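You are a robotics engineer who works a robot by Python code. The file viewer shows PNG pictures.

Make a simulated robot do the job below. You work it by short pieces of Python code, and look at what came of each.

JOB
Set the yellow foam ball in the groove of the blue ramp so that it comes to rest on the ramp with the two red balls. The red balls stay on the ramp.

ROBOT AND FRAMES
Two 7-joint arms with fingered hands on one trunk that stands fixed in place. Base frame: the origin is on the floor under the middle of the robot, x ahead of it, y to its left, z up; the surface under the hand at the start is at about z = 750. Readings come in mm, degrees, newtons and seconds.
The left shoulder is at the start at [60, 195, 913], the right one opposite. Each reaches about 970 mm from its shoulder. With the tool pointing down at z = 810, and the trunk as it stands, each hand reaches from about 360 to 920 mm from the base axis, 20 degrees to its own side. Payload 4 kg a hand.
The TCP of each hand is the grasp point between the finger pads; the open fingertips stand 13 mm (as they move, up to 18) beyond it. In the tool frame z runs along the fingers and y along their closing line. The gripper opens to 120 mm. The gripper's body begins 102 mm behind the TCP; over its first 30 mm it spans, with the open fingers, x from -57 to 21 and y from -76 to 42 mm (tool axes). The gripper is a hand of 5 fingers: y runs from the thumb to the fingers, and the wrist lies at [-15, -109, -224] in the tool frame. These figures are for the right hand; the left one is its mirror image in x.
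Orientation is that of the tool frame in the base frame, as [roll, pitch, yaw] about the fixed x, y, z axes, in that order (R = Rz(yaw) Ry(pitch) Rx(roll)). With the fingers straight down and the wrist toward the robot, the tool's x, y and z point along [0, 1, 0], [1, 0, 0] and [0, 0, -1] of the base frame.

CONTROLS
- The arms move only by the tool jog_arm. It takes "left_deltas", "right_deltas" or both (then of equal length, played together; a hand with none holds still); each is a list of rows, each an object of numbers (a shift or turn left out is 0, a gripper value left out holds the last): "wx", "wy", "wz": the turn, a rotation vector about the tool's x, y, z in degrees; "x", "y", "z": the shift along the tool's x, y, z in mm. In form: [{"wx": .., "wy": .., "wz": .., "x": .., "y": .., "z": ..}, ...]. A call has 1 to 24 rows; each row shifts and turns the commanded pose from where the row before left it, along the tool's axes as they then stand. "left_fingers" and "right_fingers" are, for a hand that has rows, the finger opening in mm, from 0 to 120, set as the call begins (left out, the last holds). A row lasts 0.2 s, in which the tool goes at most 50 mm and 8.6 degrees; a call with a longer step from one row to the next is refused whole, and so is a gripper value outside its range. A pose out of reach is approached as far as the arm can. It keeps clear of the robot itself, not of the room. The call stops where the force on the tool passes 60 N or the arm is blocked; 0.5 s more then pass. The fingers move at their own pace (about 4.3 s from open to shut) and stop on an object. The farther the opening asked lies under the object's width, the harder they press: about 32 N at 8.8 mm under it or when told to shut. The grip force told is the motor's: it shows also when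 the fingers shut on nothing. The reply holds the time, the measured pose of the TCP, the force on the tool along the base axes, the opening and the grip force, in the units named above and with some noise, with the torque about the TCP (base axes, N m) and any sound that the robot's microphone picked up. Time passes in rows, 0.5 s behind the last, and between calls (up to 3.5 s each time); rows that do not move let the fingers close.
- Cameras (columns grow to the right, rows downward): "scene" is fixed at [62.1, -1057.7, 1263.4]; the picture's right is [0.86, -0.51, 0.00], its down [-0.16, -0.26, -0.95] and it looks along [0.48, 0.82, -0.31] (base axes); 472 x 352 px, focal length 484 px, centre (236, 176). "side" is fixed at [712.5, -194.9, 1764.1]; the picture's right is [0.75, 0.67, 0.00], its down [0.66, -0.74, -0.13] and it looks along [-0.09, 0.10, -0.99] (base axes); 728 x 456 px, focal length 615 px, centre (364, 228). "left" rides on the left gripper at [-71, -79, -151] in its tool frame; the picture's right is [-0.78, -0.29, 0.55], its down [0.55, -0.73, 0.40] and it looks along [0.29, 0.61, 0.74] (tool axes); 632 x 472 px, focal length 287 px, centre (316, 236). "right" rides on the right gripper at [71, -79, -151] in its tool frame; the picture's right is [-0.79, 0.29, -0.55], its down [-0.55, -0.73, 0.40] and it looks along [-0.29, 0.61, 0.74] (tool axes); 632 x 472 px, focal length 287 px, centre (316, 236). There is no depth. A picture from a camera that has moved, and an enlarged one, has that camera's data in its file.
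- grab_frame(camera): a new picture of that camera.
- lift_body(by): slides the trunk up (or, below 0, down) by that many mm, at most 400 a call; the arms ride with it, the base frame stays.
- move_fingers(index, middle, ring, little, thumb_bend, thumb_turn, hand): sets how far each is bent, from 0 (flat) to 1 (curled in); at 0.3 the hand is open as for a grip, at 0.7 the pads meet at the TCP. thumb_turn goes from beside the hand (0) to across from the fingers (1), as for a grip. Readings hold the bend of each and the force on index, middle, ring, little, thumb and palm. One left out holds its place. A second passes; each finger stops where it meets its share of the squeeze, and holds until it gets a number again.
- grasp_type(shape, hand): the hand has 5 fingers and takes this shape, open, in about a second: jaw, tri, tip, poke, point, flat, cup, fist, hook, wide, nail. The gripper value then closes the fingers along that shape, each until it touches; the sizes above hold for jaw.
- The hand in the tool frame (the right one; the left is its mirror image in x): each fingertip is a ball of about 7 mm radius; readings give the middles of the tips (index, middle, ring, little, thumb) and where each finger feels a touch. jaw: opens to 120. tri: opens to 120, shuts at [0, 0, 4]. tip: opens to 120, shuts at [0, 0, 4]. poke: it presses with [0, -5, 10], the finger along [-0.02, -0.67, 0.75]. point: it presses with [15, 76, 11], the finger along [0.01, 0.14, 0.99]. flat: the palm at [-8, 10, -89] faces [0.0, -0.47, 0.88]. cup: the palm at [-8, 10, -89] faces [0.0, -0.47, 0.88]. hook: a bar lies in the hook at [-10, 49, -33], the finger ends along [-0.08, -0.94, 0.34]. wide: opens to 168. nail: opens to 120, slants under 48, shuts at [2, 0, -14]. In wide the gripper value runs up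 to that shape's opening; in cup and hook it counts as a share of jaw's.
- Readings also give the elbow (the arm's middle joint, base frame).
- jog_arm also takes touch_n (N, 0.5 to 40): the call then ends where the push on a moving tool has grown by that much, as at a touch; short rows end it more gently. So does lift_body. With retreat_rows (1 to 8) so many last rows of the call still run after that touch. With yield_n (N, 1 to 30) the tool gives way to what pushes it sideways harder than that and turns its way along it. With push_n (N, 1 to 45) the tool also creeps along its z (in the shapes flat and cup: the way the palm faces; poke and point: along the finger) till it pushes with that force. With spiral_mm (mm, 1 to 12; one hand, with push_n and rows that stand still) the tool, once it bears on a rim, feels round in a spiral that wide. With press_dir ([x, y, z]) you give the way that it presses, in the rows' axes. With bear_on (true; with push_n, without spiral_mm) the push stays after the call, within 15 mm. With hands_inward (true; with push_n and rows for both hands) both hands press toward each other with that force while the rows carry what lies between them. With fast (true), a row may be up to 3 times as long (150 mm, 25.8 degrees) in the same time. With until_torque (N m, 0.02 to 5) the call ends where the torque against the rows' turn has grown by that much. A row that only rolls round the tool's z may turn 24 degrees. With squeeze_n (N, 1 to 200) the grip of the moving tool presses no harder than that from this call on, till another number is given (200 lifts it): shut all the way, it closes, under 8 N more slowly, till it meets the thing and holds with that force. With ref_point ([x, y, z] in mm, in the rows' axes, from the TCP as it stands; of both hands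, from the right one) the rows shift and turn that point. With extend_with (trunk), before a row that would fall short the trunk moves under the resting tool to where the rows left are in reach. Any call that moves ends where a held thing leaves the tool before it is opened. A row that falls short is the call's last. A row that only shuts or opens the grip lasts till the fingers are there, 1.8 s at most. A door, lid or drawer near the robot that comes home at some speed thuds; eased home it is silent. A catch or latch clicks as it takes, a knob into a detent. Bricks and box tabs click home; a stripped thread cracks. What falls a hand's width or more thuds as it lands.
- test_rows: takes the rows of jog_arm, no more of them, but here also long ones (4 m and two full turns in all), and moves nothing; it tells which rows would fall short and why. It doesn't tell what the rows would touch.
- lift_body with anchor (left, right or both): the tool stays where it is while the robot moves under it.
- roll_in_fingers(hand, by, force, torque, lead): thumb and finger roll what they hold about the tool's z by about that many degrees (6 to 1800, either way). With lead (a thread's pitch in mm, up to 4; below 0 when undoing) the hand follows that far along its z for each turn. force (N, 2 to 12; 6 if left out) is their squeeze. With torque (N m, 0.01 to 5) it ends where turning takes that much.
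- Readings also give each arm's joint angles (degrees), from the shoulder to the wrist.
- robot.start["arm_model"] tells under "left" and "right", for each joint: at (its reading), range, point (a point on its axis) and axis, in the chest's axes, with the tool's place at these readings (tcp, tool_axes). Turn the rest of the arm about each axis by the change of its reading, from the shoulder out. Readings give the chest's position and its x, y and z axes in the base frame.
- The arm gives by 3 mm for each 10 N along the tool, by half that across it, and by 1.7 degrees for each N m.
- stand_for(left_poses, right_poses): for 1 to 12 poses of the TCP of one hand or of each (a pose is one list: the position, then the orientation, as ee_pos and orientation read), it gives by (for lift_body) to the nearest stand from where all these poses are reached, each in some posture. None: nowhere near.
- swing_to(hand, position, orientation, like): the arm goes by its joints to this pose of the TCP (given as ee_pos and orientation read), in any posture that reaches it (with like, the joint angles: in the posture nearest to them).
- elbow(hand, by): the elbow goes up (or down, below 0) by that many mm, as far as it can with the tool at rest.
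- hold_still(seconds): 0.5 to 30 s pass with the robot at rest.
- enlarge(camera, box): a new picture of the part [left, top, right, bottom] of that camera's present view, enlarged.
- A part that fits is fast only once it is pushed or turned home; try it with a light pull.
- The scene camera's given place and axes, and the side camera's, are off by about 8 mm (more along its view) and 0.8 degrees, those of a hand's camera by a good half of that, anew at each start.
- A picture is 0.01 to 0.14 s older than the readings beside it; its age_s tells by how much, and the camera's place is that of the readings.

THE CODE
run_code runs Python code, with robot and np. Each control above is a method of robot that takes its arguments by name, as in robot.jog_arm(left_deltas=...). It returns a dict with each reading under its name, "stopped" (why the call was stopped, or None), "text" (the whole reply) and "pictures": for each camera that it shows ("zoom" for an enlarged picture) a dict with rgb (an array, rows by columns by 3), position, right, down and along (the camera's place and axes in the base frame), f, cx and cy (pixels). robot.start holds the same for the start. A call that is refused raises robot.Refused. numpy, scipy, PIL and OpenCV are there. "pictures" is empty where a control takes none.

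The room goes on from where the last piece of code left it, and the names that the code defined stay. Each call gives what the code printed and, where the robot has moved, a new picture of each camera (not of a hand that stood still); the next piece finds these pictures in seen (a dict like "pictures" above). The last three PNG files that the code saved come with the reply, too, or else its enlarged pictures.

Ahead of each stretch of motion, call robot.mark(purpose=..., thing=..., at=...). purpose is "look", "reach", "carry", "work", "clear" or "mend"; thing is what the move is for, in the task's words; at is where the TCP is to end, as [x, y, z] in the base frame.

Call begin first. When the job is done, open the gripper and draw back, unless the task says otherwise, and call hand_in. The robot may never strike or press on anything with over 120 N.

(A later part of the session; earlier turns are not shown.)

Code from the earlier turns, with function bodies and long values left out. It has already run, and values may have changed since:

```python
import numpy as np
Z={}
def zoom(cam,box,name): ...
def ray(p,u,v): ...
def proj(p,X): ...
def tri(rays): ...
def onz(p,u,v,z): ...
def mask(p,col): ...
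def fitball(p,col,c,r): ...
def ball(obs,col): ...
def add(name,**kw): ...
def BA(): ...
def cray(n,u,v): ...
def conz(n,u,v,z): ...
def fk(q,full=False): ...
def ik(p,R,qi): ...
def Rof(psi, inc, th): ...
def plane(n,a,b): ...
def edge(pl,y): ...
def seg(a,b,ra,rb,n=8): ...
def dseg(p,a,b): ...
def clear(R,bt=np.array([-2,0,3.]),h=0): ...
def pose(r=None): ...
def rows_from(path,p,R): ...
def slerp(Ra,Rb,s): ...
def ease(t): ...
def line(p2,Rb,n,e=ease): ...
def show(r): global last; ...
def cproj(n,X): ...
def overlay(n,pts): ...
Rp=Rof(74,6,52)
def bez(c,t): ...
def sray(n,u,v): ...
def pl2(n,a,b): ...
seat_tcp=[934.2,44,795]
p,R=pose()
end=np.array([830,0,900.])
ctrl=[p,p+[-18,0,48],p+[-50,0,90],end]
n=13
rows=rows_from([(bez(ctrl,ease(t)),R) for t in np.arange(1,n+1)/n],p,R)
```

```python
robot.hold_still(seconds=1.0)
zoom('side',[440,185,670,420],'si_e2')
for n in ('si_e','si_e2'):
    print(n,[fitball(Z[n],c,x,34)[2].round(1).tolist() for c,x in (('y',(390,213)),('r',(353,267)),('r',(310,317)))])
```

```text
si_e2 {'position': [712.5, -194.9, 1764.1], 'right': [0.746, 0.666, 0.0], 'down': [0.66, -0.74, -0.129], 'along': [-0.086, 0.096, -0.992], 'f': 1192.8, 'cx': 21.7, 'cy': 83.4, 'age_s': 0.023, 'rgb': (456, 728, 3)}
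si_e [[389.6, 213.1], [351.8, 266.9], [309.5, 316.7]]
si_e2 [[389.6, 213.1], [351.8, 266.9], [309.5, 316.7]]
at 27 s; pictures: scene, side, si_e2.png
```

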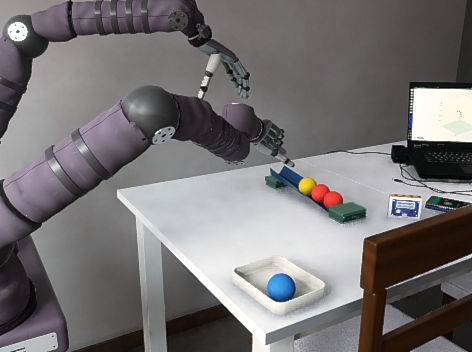

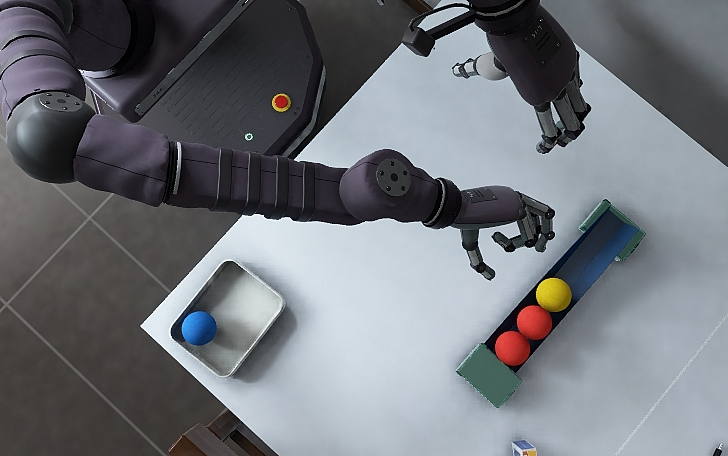

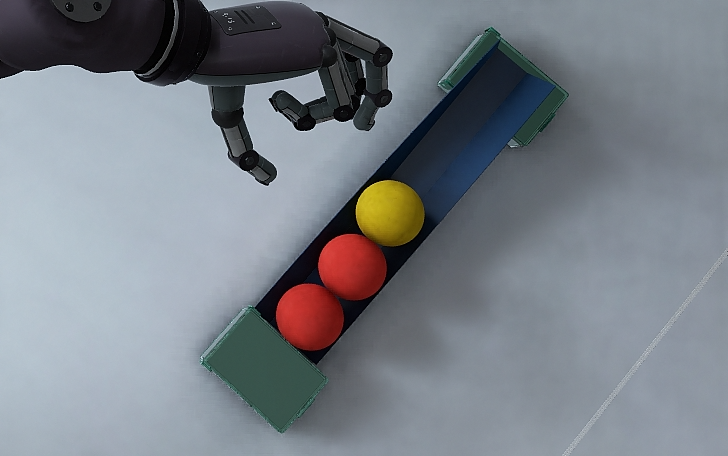

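Request:
hand_in()

```text
Handed in.
```

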